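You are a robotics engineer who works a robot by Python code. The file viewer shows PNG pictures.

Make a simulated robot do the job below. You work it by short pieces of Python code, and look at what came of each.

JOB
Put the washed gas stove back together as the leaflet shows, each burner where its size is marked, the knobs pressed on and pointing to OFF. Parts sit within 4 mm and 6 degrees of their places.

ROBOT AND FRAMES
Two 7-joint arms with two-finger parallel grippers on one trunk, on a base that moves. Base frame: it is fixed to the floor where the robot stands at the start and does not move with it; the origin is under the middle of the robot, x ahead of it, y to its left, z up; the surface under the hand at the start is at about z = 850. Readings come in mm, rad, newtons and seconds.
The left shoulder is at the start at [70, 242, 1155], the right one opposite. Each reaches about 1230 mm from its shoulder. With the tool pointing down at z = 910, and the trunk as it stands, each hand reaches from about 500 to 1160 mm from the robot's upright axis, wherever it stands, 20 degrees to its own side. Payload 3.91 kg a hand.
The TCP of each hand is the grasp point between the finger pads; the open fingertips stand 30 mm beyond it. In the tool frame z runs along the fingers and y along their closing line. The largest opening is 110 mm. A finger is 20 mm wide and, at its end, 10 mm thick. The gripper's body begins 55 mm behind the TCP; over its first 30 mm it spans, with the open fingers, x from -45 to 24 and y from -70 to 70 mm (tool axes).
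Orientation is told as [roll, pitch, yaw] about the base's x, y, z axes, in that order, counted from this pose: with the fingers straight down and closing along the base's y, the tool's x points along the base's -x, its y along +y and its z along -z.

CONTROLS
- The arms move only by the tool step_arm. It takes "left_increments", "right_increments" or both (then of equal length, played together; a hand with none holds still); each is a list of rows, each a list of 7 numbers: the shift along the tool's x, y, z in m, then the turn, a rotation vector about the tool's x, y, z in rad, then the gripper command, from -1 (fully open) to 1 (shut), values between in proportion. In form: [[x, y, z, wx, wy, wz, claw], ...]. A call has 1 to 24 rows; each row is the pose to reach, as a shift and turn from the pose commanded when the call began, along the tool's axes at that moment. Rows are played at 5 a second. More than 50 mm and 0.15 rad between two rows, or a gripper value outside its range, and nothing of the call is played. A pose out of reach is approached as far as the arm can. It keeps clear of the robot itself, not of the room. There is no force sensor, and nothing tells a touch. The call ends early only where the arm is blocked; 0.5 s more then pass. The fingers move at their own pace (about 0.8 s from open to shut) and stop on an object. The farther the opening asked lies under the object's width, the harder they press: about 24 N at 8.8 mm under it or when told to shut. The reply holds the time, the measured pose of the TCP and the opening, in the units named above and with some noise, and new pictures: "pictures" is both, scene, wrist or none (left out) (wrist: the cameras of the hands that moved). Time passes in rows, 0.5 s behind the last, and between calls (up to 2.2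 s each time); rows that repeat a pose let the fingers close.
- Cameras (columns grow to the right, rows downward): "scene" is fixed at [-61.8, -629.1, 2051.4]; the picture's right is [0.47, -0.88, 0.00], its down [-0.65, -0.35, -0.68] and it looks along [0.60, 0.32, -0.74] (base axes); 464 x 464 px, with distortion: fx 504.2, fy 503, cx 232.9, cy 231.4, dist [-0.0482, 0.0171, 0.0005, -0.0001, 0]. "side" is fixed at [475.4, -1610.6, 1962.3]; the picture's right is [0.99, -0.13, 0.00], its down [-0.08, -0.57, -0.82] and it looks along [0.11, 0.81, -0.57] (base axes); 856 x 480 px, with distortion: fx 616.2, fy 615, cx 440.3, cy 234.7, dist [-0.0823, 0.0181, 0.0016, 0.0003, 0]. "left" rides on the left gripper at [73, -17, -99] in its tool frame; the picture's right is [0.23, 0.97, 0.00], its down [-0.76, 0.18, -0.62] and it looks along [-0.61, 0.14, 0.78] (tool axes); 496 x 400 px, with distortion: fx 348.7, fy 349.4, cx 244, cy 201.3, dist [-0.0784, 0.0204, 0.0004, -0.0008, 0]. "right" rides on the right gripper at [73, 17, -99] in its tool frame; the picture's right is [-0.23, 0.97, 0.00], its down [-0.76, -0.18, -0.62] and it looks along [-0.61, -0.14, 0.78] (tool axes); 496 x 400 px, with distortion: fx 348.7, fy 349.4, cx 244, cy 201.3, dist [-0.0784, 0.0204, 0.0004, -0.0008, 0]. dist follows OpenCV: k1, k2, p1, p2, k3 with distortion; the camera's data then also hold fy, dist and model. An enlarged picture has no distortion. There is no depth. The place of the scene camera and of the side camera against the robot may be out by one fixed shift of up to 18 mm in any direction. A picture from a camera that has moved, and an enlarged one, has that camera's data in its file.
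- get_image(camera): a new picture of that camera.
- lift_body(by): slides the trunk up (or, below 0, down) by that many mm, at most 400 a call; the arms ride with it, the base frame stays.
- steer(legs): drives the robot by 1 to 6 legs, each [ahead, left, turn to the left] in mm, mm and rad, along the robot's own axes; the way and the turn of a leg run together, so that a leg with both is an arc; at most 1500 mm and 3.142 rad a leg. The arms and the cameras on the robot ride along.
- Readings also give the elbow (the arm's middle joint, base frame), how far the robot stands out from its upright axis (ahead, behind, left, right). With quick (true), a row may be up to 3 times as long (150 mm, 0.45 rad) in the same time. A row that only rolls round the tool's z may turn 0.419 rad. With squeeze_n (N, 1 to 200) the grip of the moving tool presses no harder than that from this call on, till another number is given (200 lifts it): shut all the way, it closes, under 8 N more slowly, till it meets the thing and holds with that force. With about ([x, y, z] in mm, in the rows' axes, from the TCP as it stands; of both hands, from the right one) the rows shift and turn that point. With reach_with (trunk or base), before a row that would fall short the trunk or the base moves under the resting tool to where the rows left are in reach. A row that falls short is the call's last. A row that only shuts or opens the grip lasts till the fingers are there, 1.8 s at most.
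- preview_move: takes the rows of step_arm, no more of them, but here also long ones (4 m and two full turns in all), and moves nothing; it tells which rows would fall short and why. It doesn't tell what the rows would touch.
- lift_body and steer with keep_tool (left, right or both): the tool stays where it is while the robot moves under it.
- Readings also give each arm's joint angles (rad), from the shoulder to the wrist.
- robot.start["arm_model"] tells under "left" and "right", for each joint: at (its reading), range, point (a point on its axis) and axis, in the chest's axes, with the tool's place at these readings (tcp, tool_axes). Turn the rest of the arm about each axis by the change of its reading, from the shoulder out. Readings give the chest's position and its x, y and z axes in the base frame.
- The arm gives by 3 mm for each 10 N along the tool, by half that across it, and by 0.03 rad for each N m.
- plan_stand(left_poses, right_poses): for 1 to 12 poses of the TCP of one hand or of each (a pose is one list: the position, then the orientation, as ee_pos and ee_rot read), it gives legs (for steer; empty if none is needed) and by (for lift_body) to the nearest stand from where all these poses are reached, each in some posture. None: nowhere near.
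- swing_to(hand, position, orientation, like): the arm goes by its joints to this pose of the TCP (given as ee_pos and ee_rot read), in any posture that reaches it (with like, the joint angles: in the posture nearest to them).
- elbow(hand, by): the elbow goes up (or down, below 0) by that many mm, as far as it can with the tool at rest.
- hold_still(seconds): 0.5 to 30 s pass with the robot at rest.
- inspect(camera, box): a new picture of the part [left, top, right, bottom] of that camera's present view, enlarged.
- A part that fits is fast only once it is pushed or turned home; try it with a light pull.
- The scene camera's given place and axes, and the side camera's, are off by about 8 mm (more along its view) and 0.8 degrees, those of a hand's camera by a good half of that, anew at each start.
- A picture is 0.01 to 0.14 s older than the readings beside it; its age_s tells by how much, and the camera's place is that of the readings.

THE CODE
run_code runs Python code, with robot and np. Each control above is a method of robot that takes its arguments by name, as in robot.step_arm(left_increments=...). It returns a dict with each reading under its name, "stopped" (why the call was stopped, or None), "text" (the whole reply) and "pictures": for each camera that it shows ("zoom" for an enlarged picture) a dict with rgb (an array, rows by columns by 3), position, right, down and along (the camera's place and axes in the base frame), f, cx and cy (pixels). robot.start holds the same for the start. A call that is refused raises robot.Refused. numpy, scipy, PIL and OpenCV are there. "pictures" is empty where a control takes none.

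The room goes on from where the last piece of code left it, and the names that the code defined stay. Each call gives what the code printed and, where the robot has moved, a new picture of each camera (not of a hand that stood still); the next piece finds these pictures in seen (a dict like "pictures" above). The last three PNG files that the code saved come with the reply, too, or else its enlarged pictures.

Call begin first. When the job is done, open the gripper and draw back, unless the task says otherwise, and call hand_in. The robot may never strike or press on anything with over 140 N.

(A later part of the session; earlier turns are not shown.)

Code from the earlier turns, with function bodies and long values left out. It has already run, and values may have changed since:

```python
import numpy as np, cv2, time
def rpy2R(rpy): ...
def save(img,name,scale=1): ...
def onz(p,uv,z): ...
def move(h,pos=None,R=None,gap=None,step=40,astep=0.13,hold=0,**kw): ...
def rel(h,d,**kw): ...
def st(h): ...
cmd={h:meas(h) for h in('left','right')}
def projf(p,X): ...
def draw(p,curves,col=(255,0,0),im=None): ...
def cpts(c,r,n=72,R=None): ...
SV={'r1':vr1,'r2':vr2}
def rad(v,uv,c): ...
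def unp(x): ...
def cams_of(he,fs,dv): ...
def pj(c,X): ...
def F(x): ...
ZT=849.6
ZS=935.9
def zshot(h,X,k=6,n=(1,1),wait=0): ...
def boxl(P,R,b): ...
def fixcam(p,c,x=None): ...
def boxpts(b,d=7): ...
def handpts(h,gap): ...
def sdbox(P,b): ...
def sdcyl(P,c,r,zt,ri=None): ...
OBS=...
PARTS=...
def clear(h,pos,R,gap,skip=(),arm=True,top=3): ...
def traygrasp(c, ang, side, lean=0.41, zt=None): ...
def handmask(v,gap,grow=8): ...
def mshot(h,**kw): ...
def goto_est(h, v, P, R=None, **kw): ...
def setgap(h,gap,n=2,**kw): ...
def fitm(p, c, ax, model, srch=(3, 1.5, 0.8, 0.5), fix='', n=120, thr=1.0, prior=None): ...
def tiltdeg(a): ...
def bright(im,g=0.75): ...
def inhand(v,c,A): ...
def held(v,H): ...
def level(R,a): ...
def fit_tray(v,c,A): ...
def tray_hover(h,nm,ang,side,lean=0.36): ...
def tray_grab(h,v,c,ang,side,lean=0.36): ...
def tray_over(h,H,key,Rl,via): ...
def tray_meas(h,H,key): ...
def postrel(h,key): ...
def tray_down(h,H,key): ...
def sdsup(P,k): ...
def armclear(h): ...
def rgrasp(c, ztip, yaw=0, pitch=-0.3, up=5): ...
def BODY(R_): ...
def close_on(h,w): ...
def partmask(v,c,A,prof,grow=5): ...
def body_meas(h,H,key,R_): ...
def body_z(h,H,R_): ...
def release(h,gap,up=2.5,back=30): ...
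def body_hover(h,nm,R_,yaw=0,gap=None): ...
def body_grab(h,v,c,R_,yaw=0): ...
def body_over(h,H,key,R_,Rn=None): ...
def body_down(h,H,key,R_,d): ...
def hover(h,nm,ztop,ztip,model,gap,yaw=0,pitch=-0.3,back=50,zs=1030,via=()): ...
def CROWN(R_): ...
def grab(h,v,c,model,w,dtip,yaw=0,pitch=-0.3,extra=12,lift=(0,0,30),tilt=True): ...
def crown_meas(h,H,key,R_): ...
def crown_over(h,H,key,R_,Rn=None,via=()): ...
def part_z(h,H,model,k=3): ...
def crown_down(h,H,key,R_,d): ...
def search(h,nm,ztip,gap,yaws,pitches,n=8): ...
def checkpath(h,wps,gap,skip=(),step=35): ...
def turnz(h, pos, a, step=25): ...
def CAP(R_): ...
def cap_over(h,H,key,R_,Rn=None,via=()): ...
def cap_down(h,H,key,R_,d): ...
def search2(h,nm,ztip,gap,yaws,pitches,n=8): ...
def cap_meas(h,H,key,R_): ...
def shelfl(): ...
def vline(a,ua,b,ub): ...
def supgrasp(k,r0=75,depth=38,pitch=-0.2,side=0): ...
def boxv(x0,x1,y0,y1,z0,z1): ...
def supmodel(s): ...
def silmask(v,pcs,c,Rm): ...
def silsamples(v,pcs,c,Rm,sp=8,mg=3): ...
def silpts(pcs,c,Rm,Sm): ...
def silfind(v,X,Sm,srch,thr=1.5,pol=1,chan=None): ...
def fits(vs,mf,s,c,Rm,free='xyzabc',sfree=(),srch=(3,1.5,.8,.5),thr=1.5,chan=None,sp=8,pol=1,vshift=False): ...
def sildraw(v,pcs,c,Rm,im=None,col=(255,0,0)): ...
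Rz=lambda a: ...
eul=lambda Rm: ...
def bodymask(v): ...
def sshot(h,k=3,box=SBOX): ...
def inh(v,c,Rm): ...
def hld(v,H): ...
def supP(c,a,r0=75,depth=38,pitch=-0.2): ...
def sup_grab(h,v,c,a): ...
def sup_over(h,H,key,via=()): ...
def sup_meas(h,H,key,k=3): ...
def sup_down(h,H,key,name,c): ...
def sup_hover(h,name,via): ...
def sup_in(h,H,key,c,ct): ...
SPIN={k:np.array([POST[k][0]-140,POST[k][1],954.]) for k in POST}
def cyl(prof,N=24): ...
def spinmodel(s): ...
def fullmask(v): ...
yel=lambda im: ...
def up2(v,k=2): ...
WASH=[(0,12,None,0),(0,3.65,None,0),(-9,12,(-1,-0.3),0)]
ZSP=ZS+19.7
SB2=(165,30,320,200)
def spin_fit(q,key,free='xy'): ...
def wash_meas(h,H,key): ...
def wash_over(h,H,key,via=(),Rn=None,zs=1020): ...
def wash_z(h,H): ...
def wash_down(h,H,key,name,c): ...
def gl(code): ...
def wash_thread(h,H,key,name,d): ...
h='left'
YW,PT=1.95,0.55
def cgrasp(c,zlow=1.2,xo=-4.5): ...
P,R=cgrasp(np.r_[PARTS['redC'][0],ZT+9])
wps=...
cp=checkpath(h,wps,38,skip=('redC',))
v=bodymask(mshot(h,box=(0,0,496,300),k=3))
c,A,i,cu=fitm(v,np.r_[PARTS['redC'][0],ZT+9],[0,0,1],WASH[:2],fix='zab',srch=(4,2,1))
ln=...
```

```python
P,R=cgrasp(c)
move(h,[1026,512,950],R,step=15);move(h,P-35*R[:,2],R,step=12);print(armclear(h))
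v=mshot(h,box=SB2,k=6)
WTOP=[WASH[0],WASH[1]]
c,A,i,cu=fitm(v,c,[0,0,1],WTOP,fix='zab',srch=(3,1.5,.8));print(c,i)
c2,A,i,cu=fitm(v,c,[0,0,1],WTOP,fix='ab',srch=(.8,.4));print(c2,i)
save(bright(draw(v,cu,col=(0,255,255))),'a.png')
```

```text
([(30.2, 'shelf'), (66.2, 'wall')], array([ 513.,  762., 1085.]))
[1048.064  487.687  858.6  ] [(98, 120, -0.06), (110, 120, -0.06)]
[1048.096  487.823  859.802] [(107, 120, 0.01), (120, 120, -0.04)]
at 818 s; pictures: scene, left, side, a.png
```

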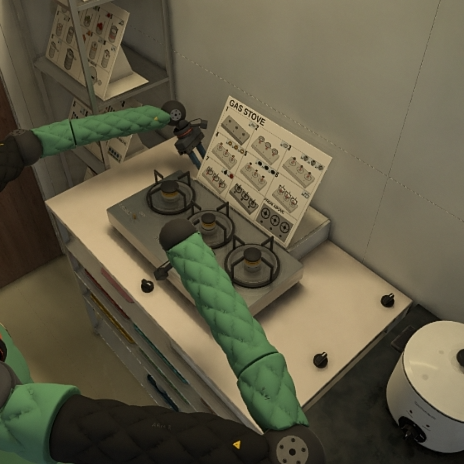

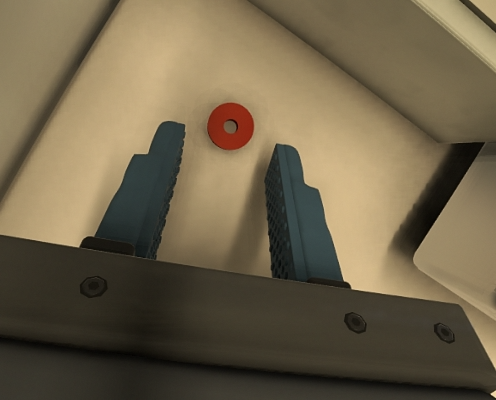

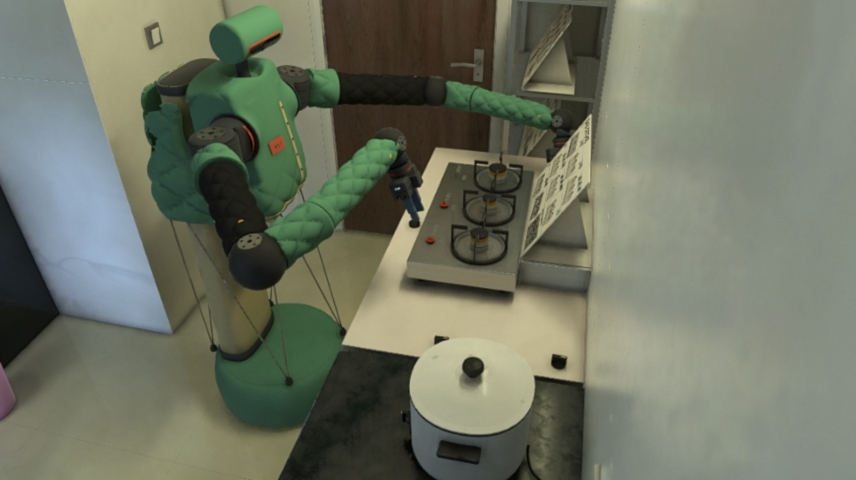

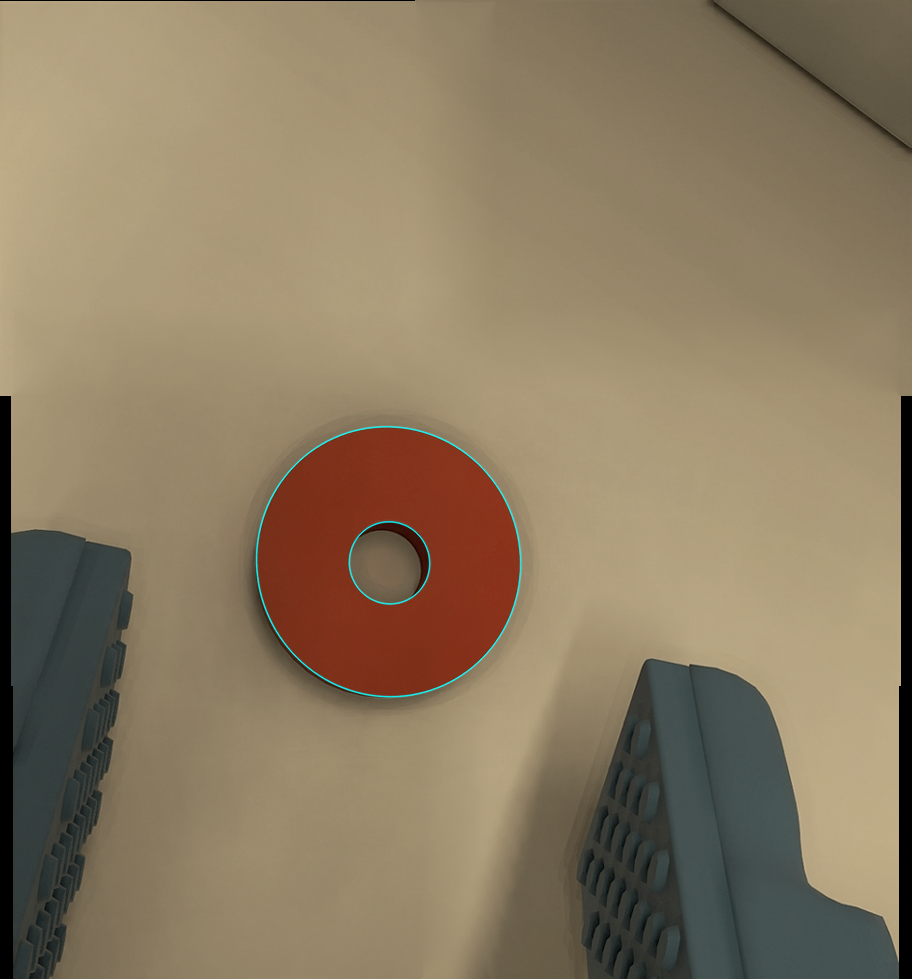

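```python
c=np.r_[c2[:2],859.2];P,R=cgrasp(c,zlow=1.0)
goto_est(h,v,P-12*R[:,2],R,step=8,gap=36);goto_est(h,v,P,R,step=4)
v=mshot(h,box=SB2,k=6);c2,A,i,cu=fitm(v,c,[0,0,1],WTOP,srch=(2,1,.5),fix='ab');H=inhand(v,c2,A);print('down',c2,i,H,'tip',v['T'][0]+30*v['T'][1][:,2],'want',R.T@(c-P))
save(bright(draw(v,cu,col=(0,255,255))),'a.png');print(armclear(h))
```

```text
down [1048.086  486.969  860.05 ] [(120, 120, 0.01), (102, 120, -0.04)] (array([-2.221,  0.348, 26.028]), array([ 0.521,  0.004, -0.853])) tip [1049.865  483.409  857.817] want [-1.821 -0.    25.631]
([(43.3, 'shelf'), (59.7, 'wall')], array([ 523.,  745., 1074.]))
at 821 s; pictures: scene, left, side, a.png
```

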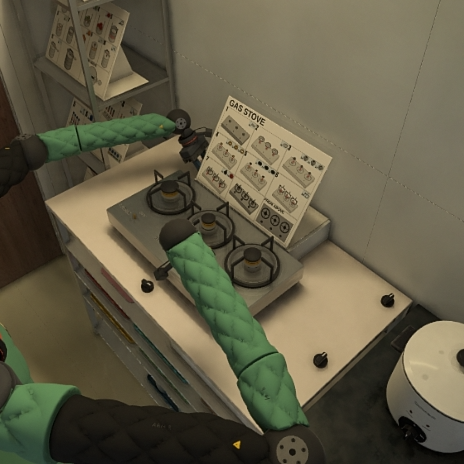

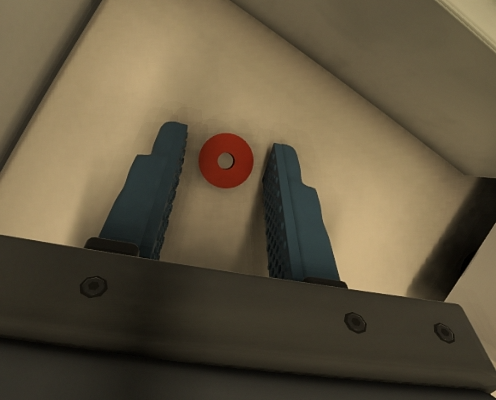

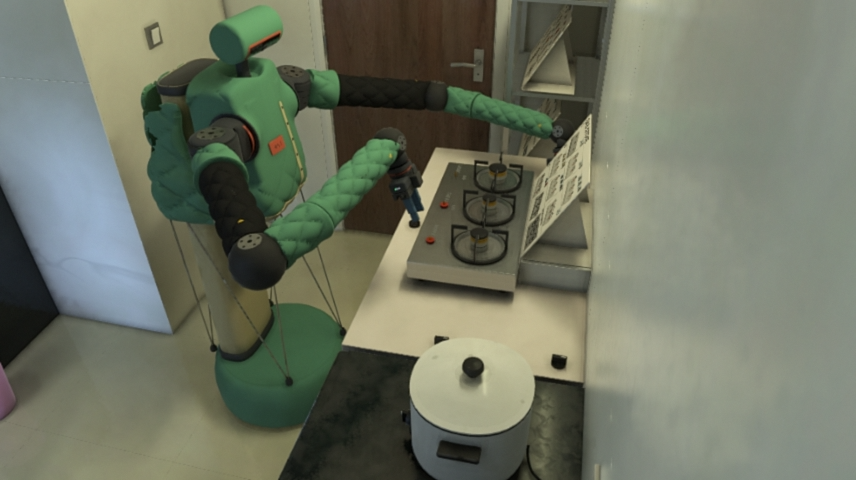

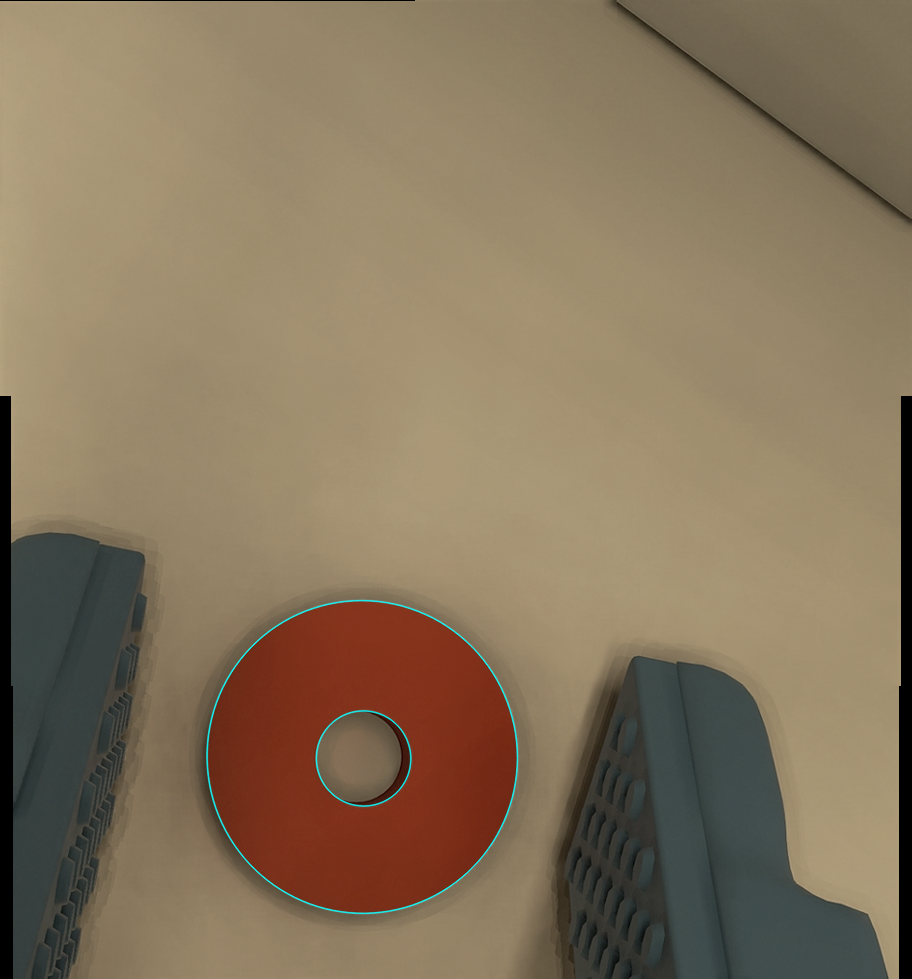

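```python
rel(h,[0,0,-1.2],step=1.3)
close_on(h,24)
rel(h,[0,0,8],step=4);rel(h,[-8,12,22],step=9)
v=mshot(h,box=SB2,k=6)
WIN=[(0,12,None,0),(0,3.65,None,0),(-9,3.65,None,0)]
c,A=held(v,H);c,A,i,cu=fitm(v,c,A,WTOP,srch=(2,1,.5),fix='ab');H=inhand(v,c,A);print('held',c,A,i,H)
cb,_,ib,cub=fitm(v,c-9*A,A,[(0,3.65,None,0)],srch=(.6,.3),fix='zab');print('bottom hole',cb-c,ib)
save(bright(draw(v,cu+[cpts(c-9*A,3.65)],col=(0,255,255))),'a.png');print(armclear(h))
```

```text
gap 23.2
held [1039.42   499.955  889.841] [-0.005  0.001  1.   ] [(82, 82, 0.01), (115, 120, -0.04)] (array([-0.449,  0.121, 25.428]), array([ 0.521,  0.004, -0.853]))
bottom hole [-0.228 -0.101 -9.   ] [(120, 120, -0.0)]
([(31.0, 'shelf'), (70.4, 'wall')], array([ 514.,  764., 1085.]))
at 826 s; pictures: scene, left, side, a.png
```

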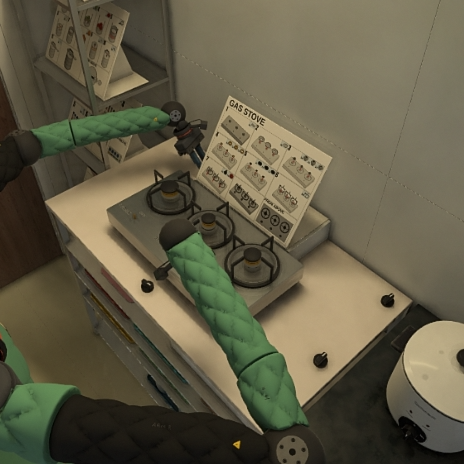

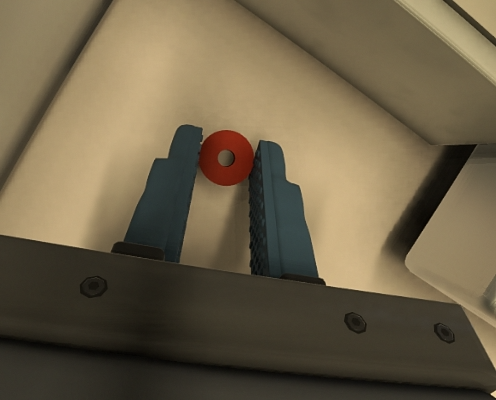

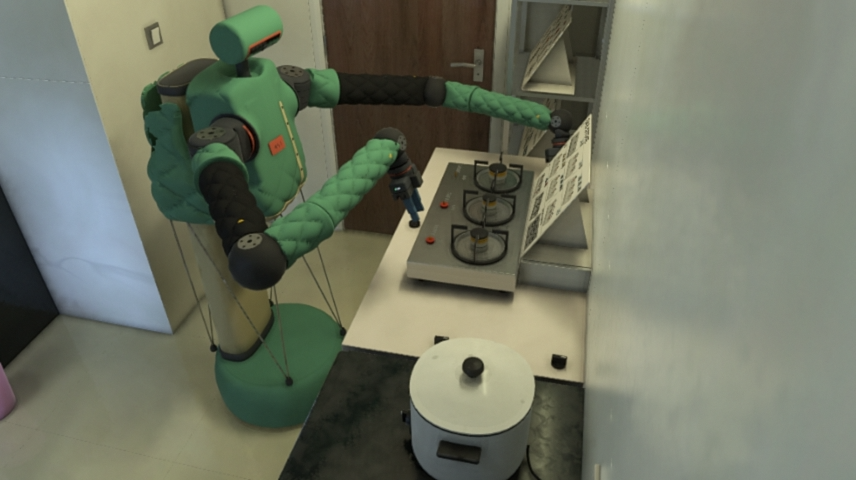

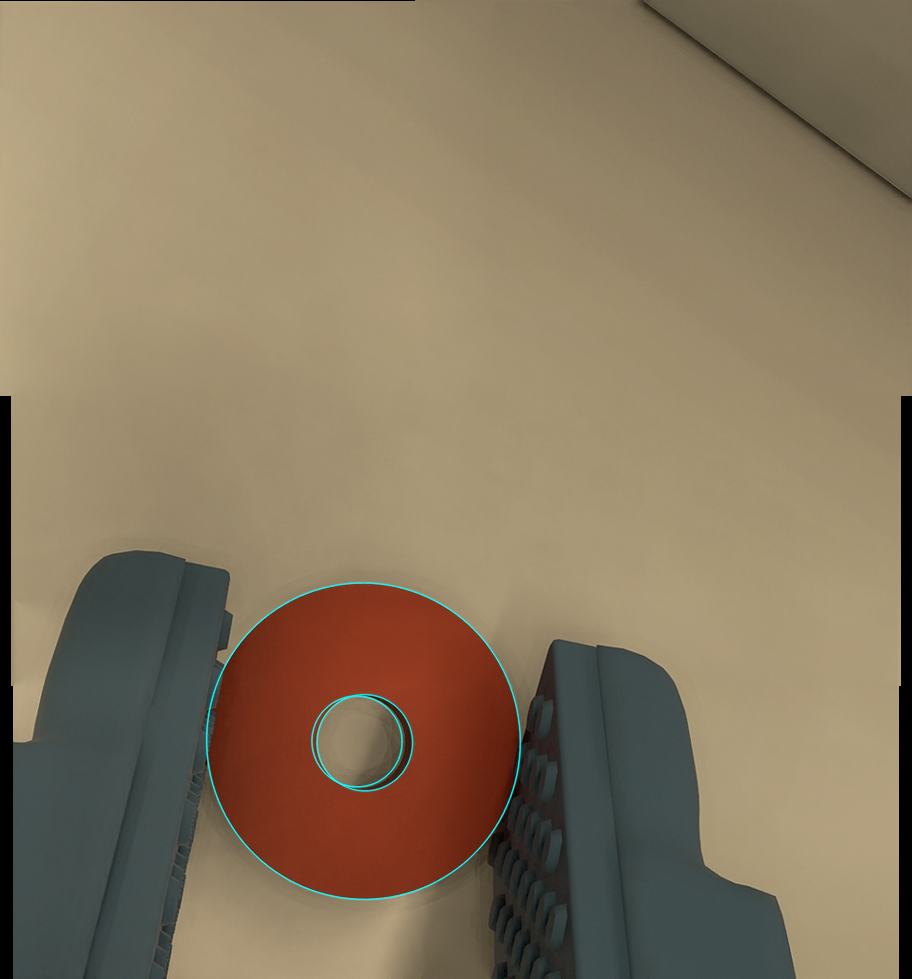

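```python
Rl=level(cmd[h][1],H[1]);T=np.r_[SPIN['L'][:2],ZSP+9]
print(clear(h,np.r_[SPIN['L'][:2],ZS+9]-Rl@H[0],Rl,38,skip=('spinL','stove')))
wps=[([1026,512,950],R),([1000,505,1010],R),([940,497,1060],R),([860,495,1095],R),([740,480,1095],Rl),(T+[0,0,60]-Rl@H[0],Rl),(T+[0,0,15]-Rl@H[0],Rl)]
cp=checkpath(h,wps,24,skip=('redC','spinL'));print(cp);assert cp[0][0]>18
for p_,R_ in wps[:-1]:
    move(h,p_,R_,step=20);ac=armclear(h);assert ac[0][0][0]>18,ac
move(h,*wps[-1],step=10)
v=mshot(h,box=SB2,k=6)
c,A,i,cu=fitm(v,*held(v,H),WTOP,srch=(2,1,.5),fix='ab');print(c,A,i,inhand(v,c,A)[0]-H[0])
top=np.r_[SPIN['L'][:2],ZSP]
save(bright(draw(draw(v,cu,col=(0,255,255)),[],) if False else draw(v,cu+[cpts(top,1.5),cpts(top-[0,0,1.5],3)],col=(0,255,255))),'a.png')
```

```text
([(27.0, 'fing', 'supC'), (38.4, 'fing', 'trayC'), (45.2, 'body', 'supC')], (array([ 1.24,  1.12, -1.29,  2.17, -1.61,  1.09, -0.18]), np.float64(0.0)))
[(31.3, 'fore', 'shelf'), (32.0, 'fore', 'shelf'), (32.6, 'fing', 'supC')]
[680.322 397.412 980.305] [-0.005  0.001  1.   ] [(82, 82, 0.0), (108, 120, -0.01)] [0.003 0.044 0.032]
at 838 s; pictures: scene, left, side, a.png
```

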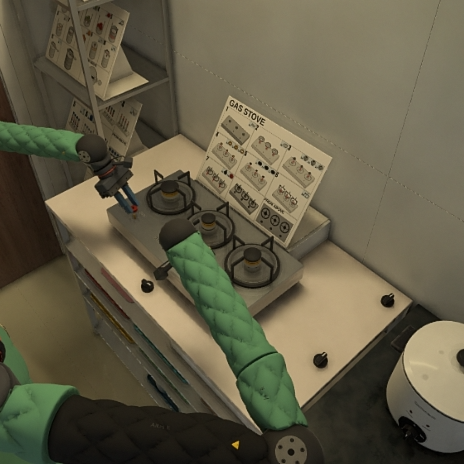

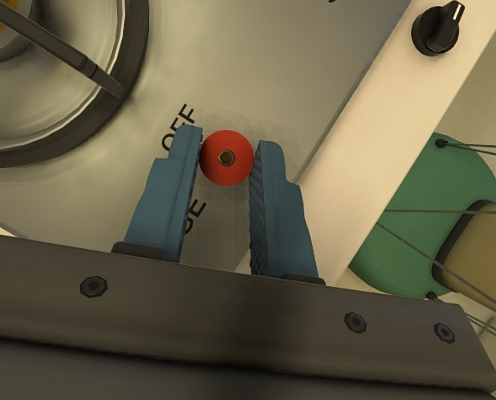

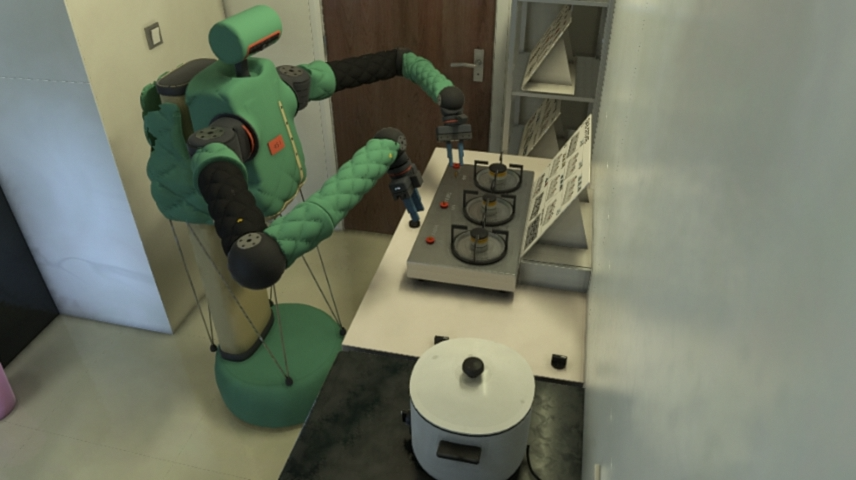

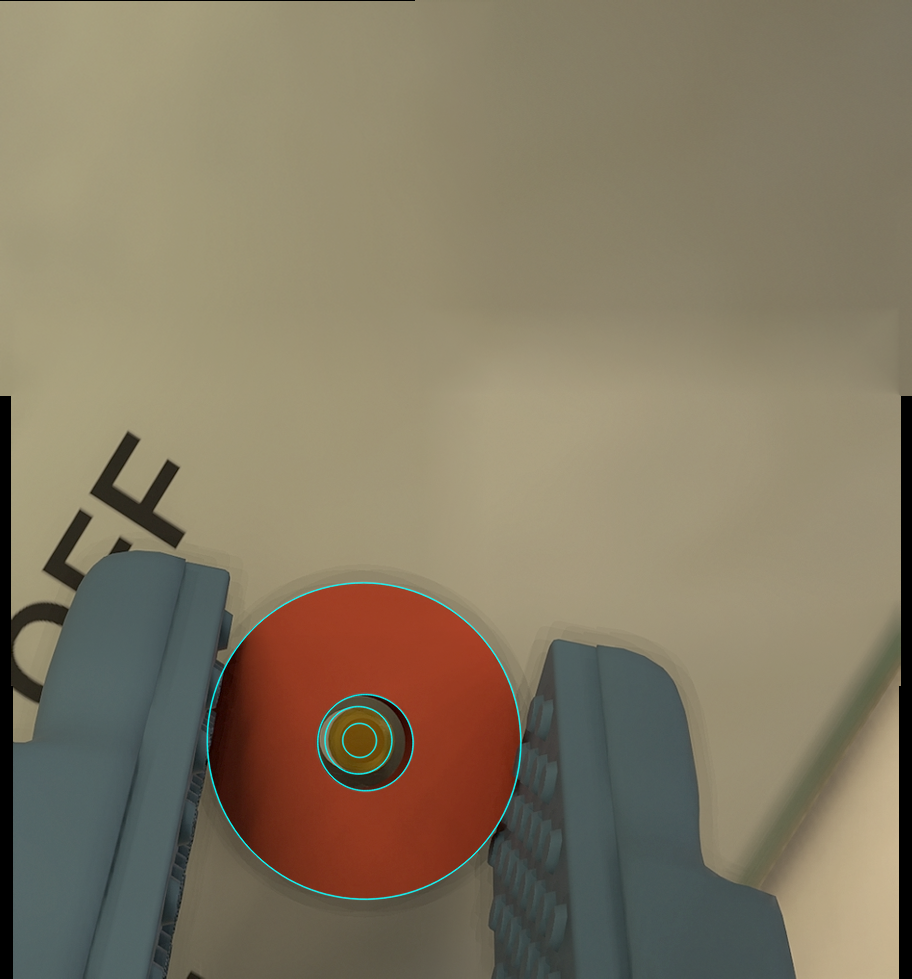

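```python
def wash_top(h,H,key,spin=True):
    v=mshot(h,box=(185,115,267,200),k=6)
    c,A,i,cu=fitm(v,*held(v,H),WTOP[:1],srch=(1.5,.8,.4),fix='ab');d=None
    print('washer',c,i,'slip',inhand(v,c,A)[0]-H[0],'lag',v['T'][0]-cmd[h][0])
    if spin:
        ct,_,i,cu2=fitm(v,np.r_[c[:2],ZSP],[0,0,1],[(0,1.5,None,0),(-1.5,2.98,None,0)],srch=(.9,.5,.3),fix='zab');d=ct-(c-9*A);print('spindle',ct,i,'offset',d);cu=cu+cu2
    save(bright(draw(v,cu,col=(0,255,255))),'a.png',2);return c,d
rel(h,[top[0]-c[0],top[1]-c[1],ZSP+9+3.5-c[2]],step=4)
c,d=wash_top(h,H,'L')
```

```text
washer [679.293 393.615 969.149] [(82, 82, 0.0)] slip [-0.044  0.043  0.086] lag [ 0.832 -2.512  1.813]
spindle [679.539 393.469 955.6  ] [(55, 82, -0.13), (102, 120, -0.05)] offset [ 0.197 -0.136 -4.549]
at 840 s; pictures: scene, left, side, a.png
```

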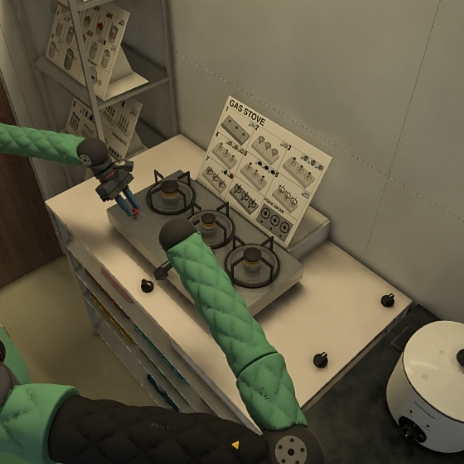

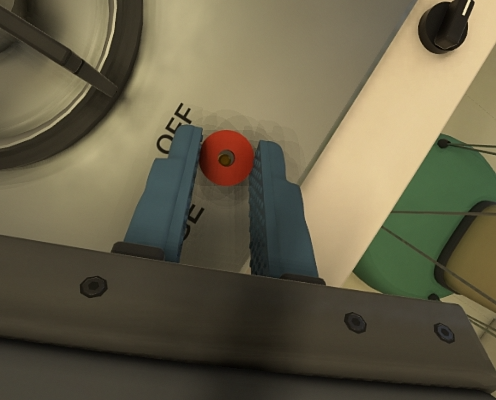

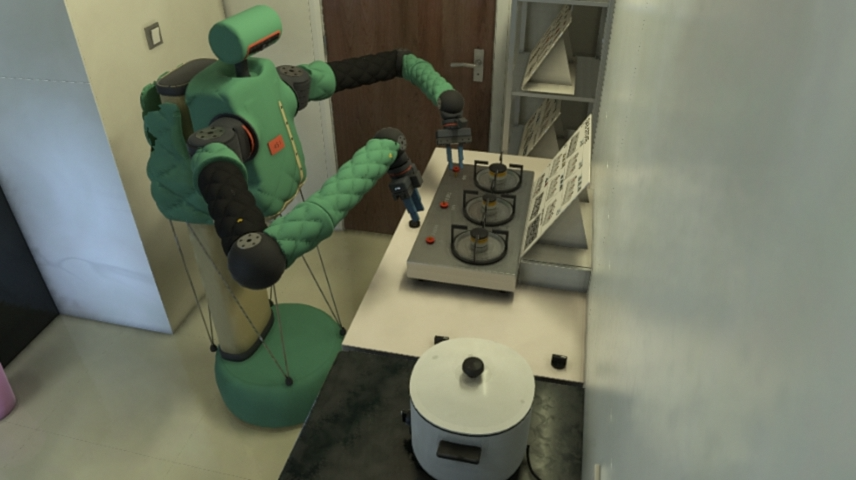

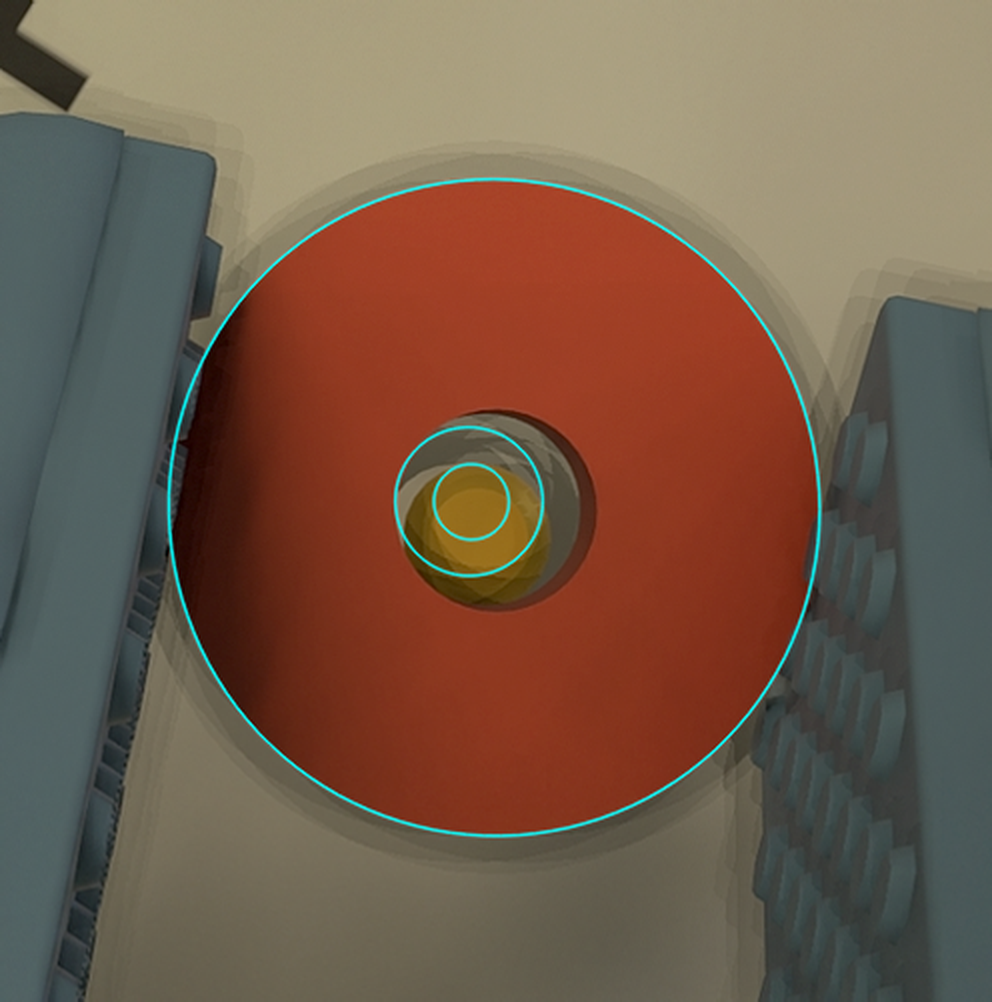

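```python
def wash_top(h,H,key,spin=True):
    v=mshot(h,box=(185,115,267,200),k=6)
    c,A,i,cu=fitm(v,*held(v,H),WTOP[:1],srch=(1.5,.8,.4),fix='ab');d=None
    print('washer',c,i,'slip',inhand(v,c,A)[0]-H[0],'lag',v['T'][0]-cmd[h][0])
    if spin:
        im=cv2.GaussianBlur(v['rgb'].astype(np.float32),(0,0),1);m=(im[...,1]>0.58*im[...,0])&(im[...,2]<0.42*im[...,1])
        hole=np.zeros(m.shape,np.uint8);cv2.fillConvexPoly(hole,projf(v,cpts(c,4.2)).astype(np.int32),1);m&=hole>0
        yy,xx=np.nonzero(m);zz=ZSP-1.5;ct=onz(v,(xx.mean(),yy.mean()),zz)
        sc=v['f']/((ct-v['position'])@v['along']);d=ct+[0,0,1.5]-(c-9*A);print('spindle',ct,'r',np.sqrt(m.sum()/np.pi)/sc,'offset',d);cu=cu+[cpts(ct,2.98)]
    save(bright(draw(v,cu,col=(0,255,255))),'a.png',2);return c,d
c,d=wash_top(h,H,'L')
if np.linalg.norm(d[:2])>.5:
    rel(h,[d[0],d[1],-1],step=3);c,d=wash_top(h,H,'L')
```

```text
washer [679.292 393.614 969.146] [(82, 82, 0.0)] slip [-0.045  0.043  0.089] lag [ 0.83  -2.514  1.814]
spindle [678.502 394.374 954.1  ] r 2.838868584407864 offset [-0.837  0.77  -4.546]
washer [679.601 396.047 968.301] [(82, 82, 0.0)] slip [-0.046  0.042  0.091] lag [ 1.989 -0.849  1.972]
spindle [679.28  396.134 954.1  ] r 2.9367062623804125 offset [-0.365  0.097 -3.701]
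at 841 s; pictures: scene, side, a.png
```

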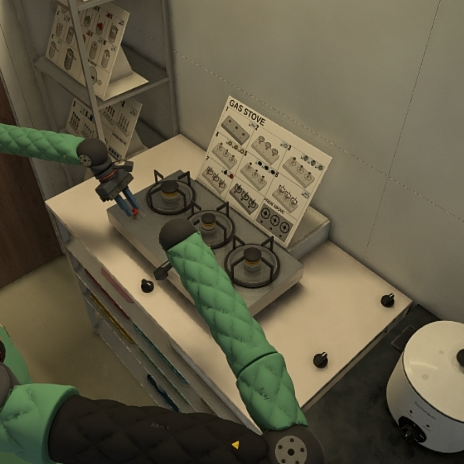

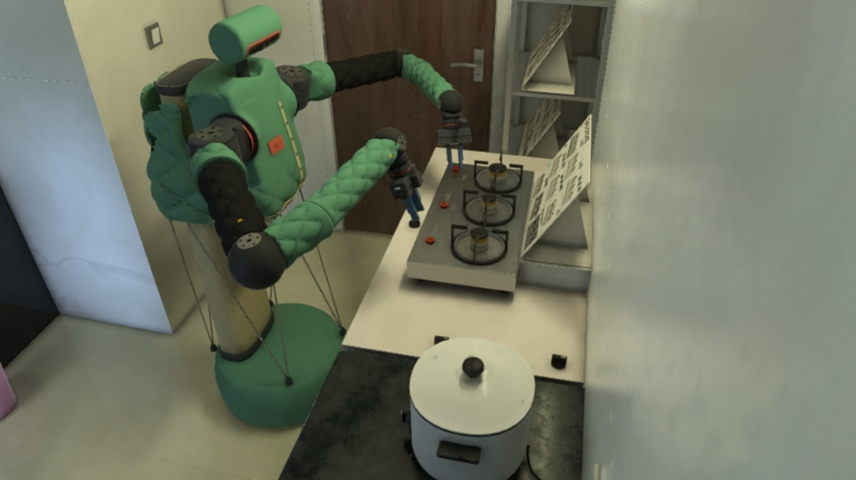

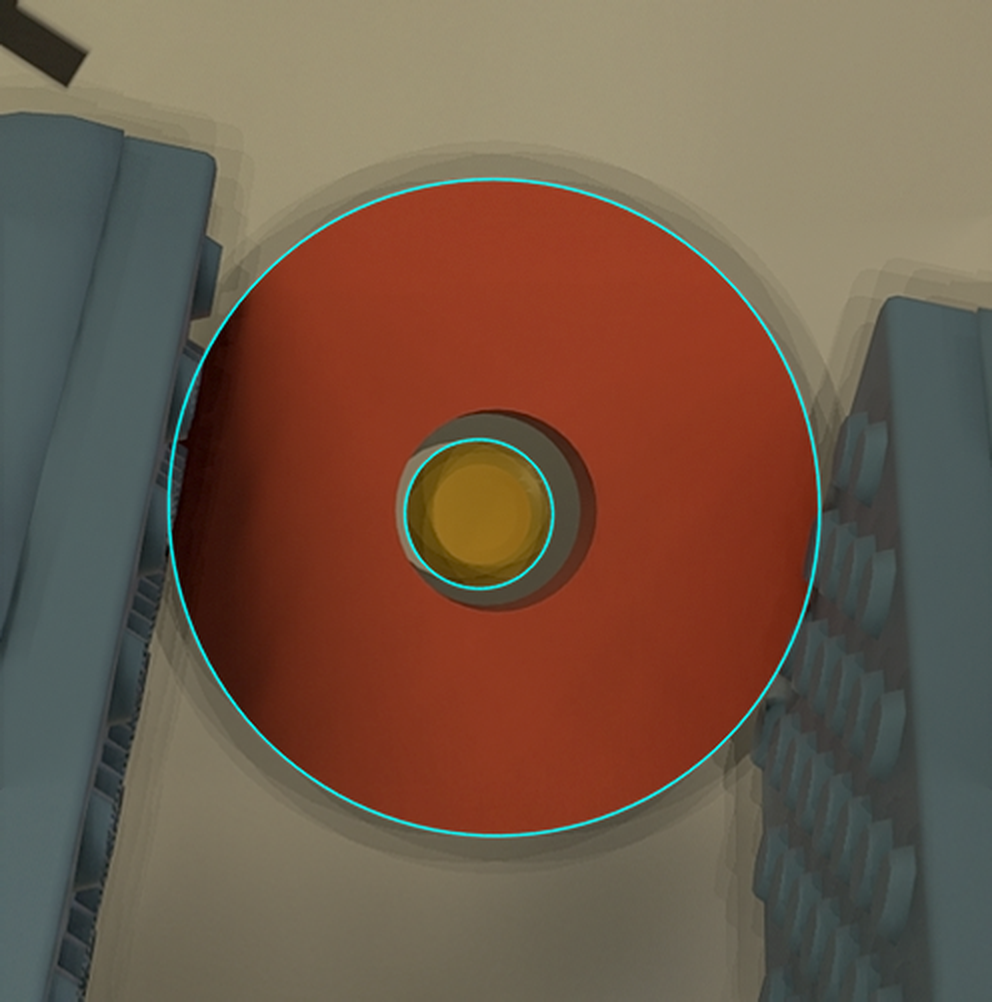

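```python
rel(h,[d[0]*.6,d[1]*.6,d[2]-5],step=1.3);c,d=wash_top(h,H,'L')
if c[2]<ZSP+9-3.5 and np.linalg.norm(d[:2])<1:
    rel(h,[d[0]*.5,d[1]*.5,-8],step=1.6);c,d=wash_top(h,H,'L')
```

```text
washer [679.283 396.693 958.495] [(82, 82, 0.0)] slip [0.004 0.039 0.003] lag [ 1.871 -0.269  0.765]
spindle [679.938 396.507 954.1  ] r 2.389106803934749 offset [ 0.609 -0.176  6.105]
washer [679.196 397.107 950.997] [(82, 82, 0.0)] slip [ 0.019  0.038 -0.026] lag [1.482 0.251 1.223]
spindle [678.757 396.713 954.1  ] r 2.603132203600506 offset [-0.487 -0.376 13.603]
at 846 s; pictures: scene, left, side, a.png
```

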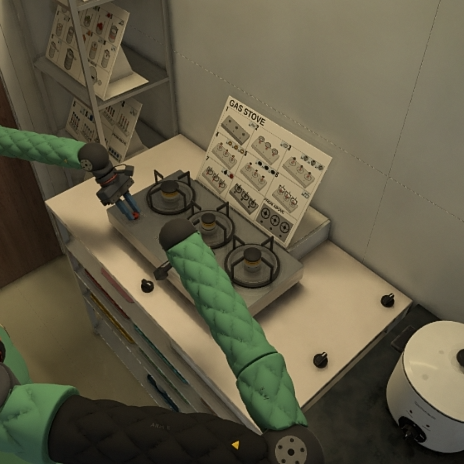

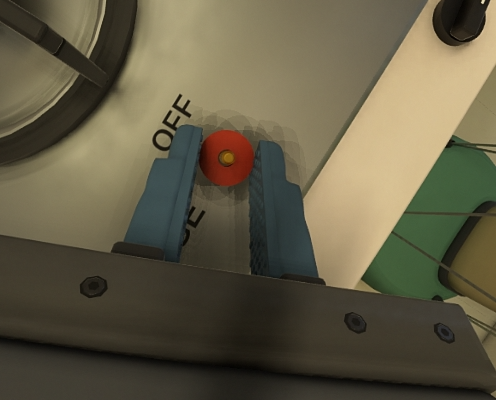

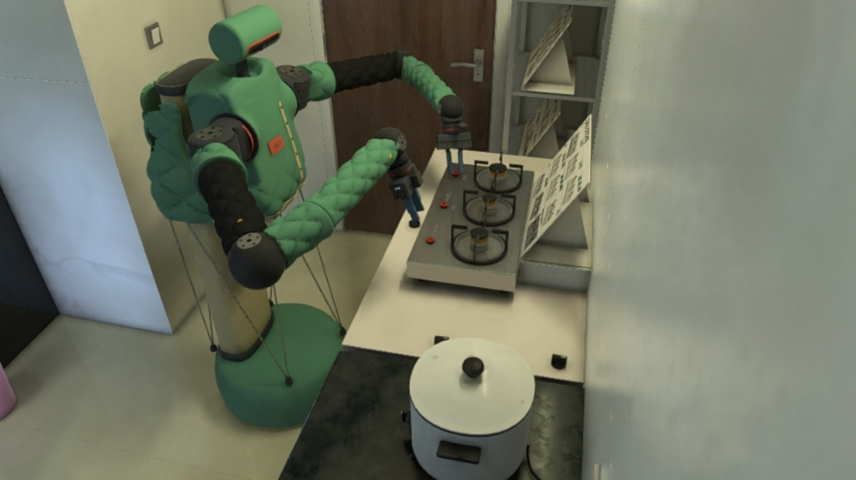

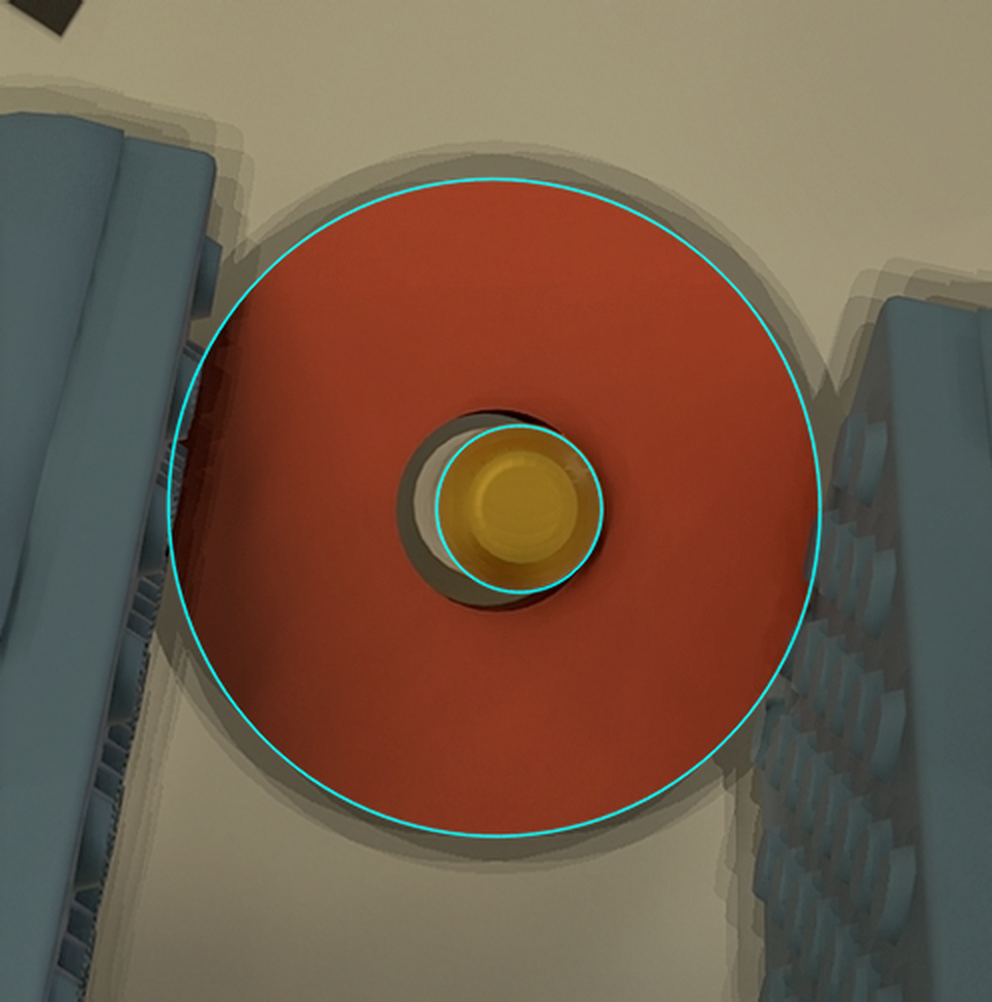

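```python
rel(h,[d[0]*.6,d[1]*.6,ZS+9-0.6-c[2]],step=1.5);c,_=wash_top(h,H,'L',spin=False)
assert c[2]<ZS+9+1.8
release(h,40,up=0.5,back=40)
PARTS['redC']=(tuple(SPIN['L'][:2]),12,ZS+9)
Rq=rpy2R([0,-0.3,0]);wps=[([650,410,1060],cmd[h][1]),([640,400,1060],rpy2R([0,0,1.0])),([640,397,1050],Rq),([668,397,1015],Rq)]
cp=checkpath(h,wps,40,skip=('redC','spinL'));print(cp);assert cp[0][0]>15
for p_,R_ in wps: move(h,p_,R_,step=20)
v=mshot(h,box=SB2,k=6)
c,A,i,cu=fitm(v,np.r_[SPIN['L'][:2],ZS+9],[0,0,1],[WASH[0],WASH[2]],srch=(2,1,.5));print('placed',c,A,i)
save(bright(draw(v,cu,col=(0,255,255))),'a.png')
```

```text
washer [677.962 396.712 944.62 ] [(82, 82, 0.0)] slip [0.004 0.033 0.003] lag [0.437 0.105 1.542]
[(42.2, 'fing', 'supC'), (47.2, 'fing', 'stove'), (63.4, 'fing', 'supC')]
placed [678.042 397.469 944.998] [ 0.001 -0.001  1.   ] [(120, 120, 0.0), (43, 44, -0.0)]
at 858 s; pictures: scene, left, side, a.png
```

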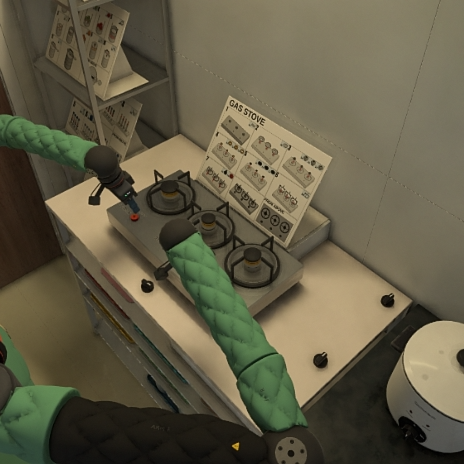

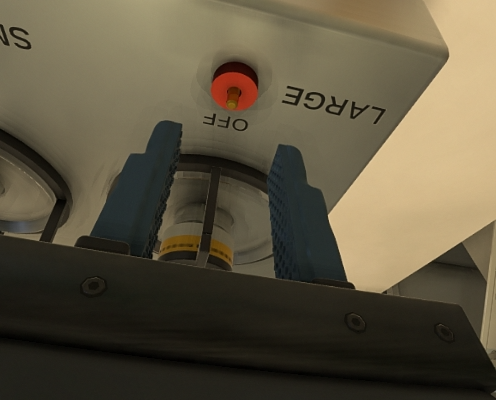

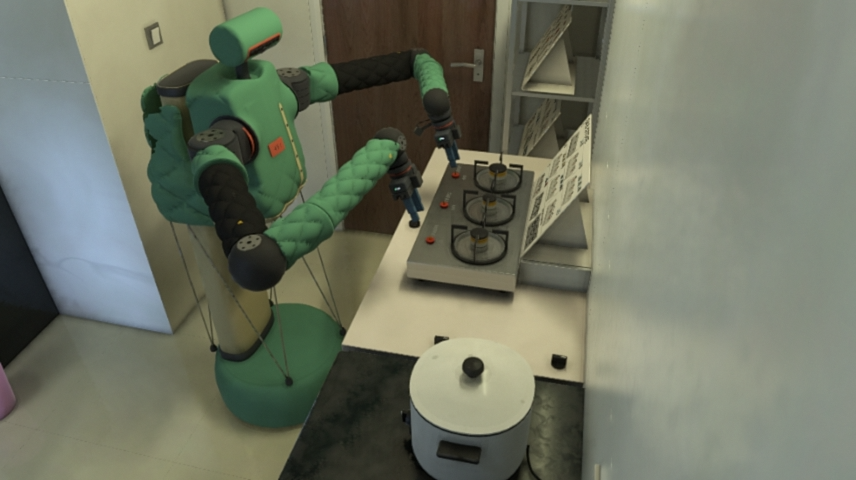

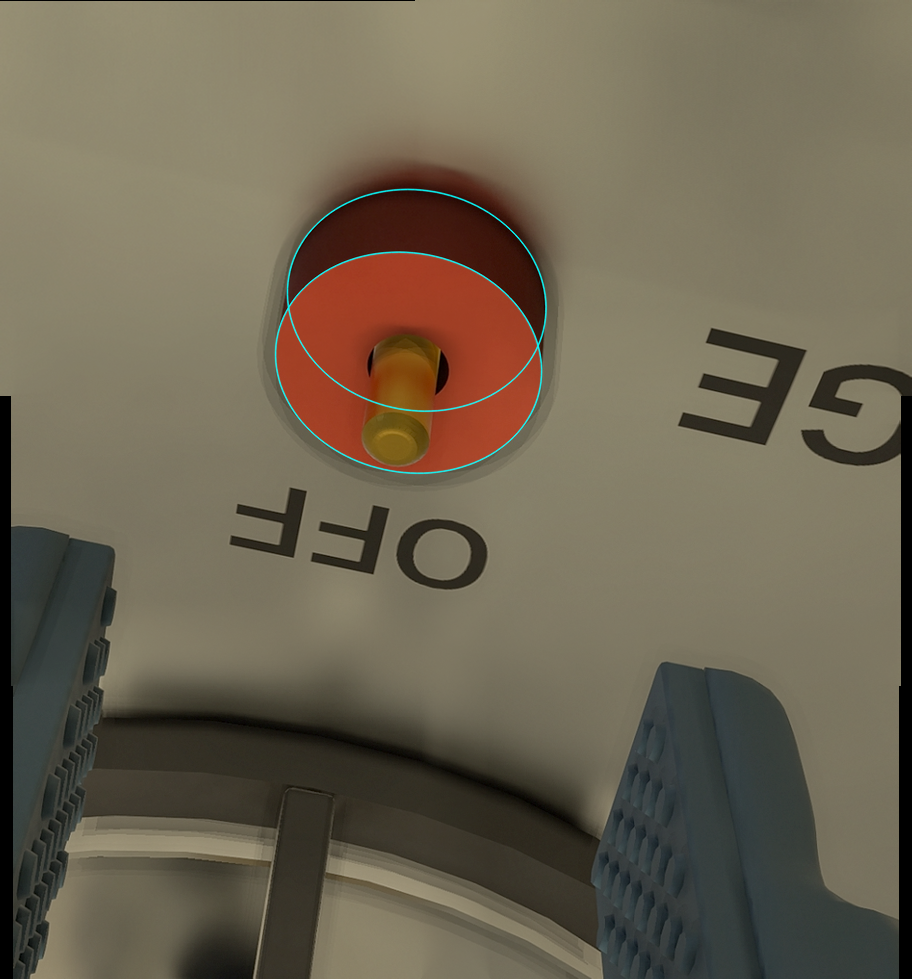

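```python
move('left',[630,480,1090],step=25)
h='right';kc=np.r_[PARTS['knobA'][0],ZT+14]
views=[]
def lookat(h,X,yaw,pitch,back):
    R=rpy2R([0,pitch,yaw]);return X-(30+back)*R[:,2],R
Ra=rpy2R([0,-0.35,0]);seq=[([680,-200,1050],Ra),lookat(h,kc,0.9,-0.4,60),lookat(h,kc,0.9,-0.4,30)]
cp=checkpath(h,seq,70);print(cp);assert cp[0][0]>10
for p_,R_ in seq: move(h,p_,R_,gap=70,step=22)
v=bodymask(mshot(h,box=(150,20,330,200),k=6));SV['kA1']=v;save(bright(v['rgb'],.6),'a.png')
seq=[lookat(h,kc,0.0,-0.3,60),lookat(h,kc,0.0,-0.3,30)]
cp=checkpath(h,seq,70);print(cp);assert cp[0][0]>10
for p_,R_ in seq: move(h,p_,R_,gap=70,step=15)
v=bodymask(mshot(h,box=(150,20,330,200),k=6));SV['kA2']=v;save(bright(v['rgb'],.6),'b.png')
```

```text
[(22.9, 'fing', 'knobA'), (47.5, 'fing', 'knobA'), (56.9, 'fing', 'knobA')]
[(22.9, 'fing', 'knobA'), (27.2, 'fing', 'knobA'), (32.9, 'fing', 'knobA')]
at 871 s; pictures: scene, right, left, side, a.png, b.png
```

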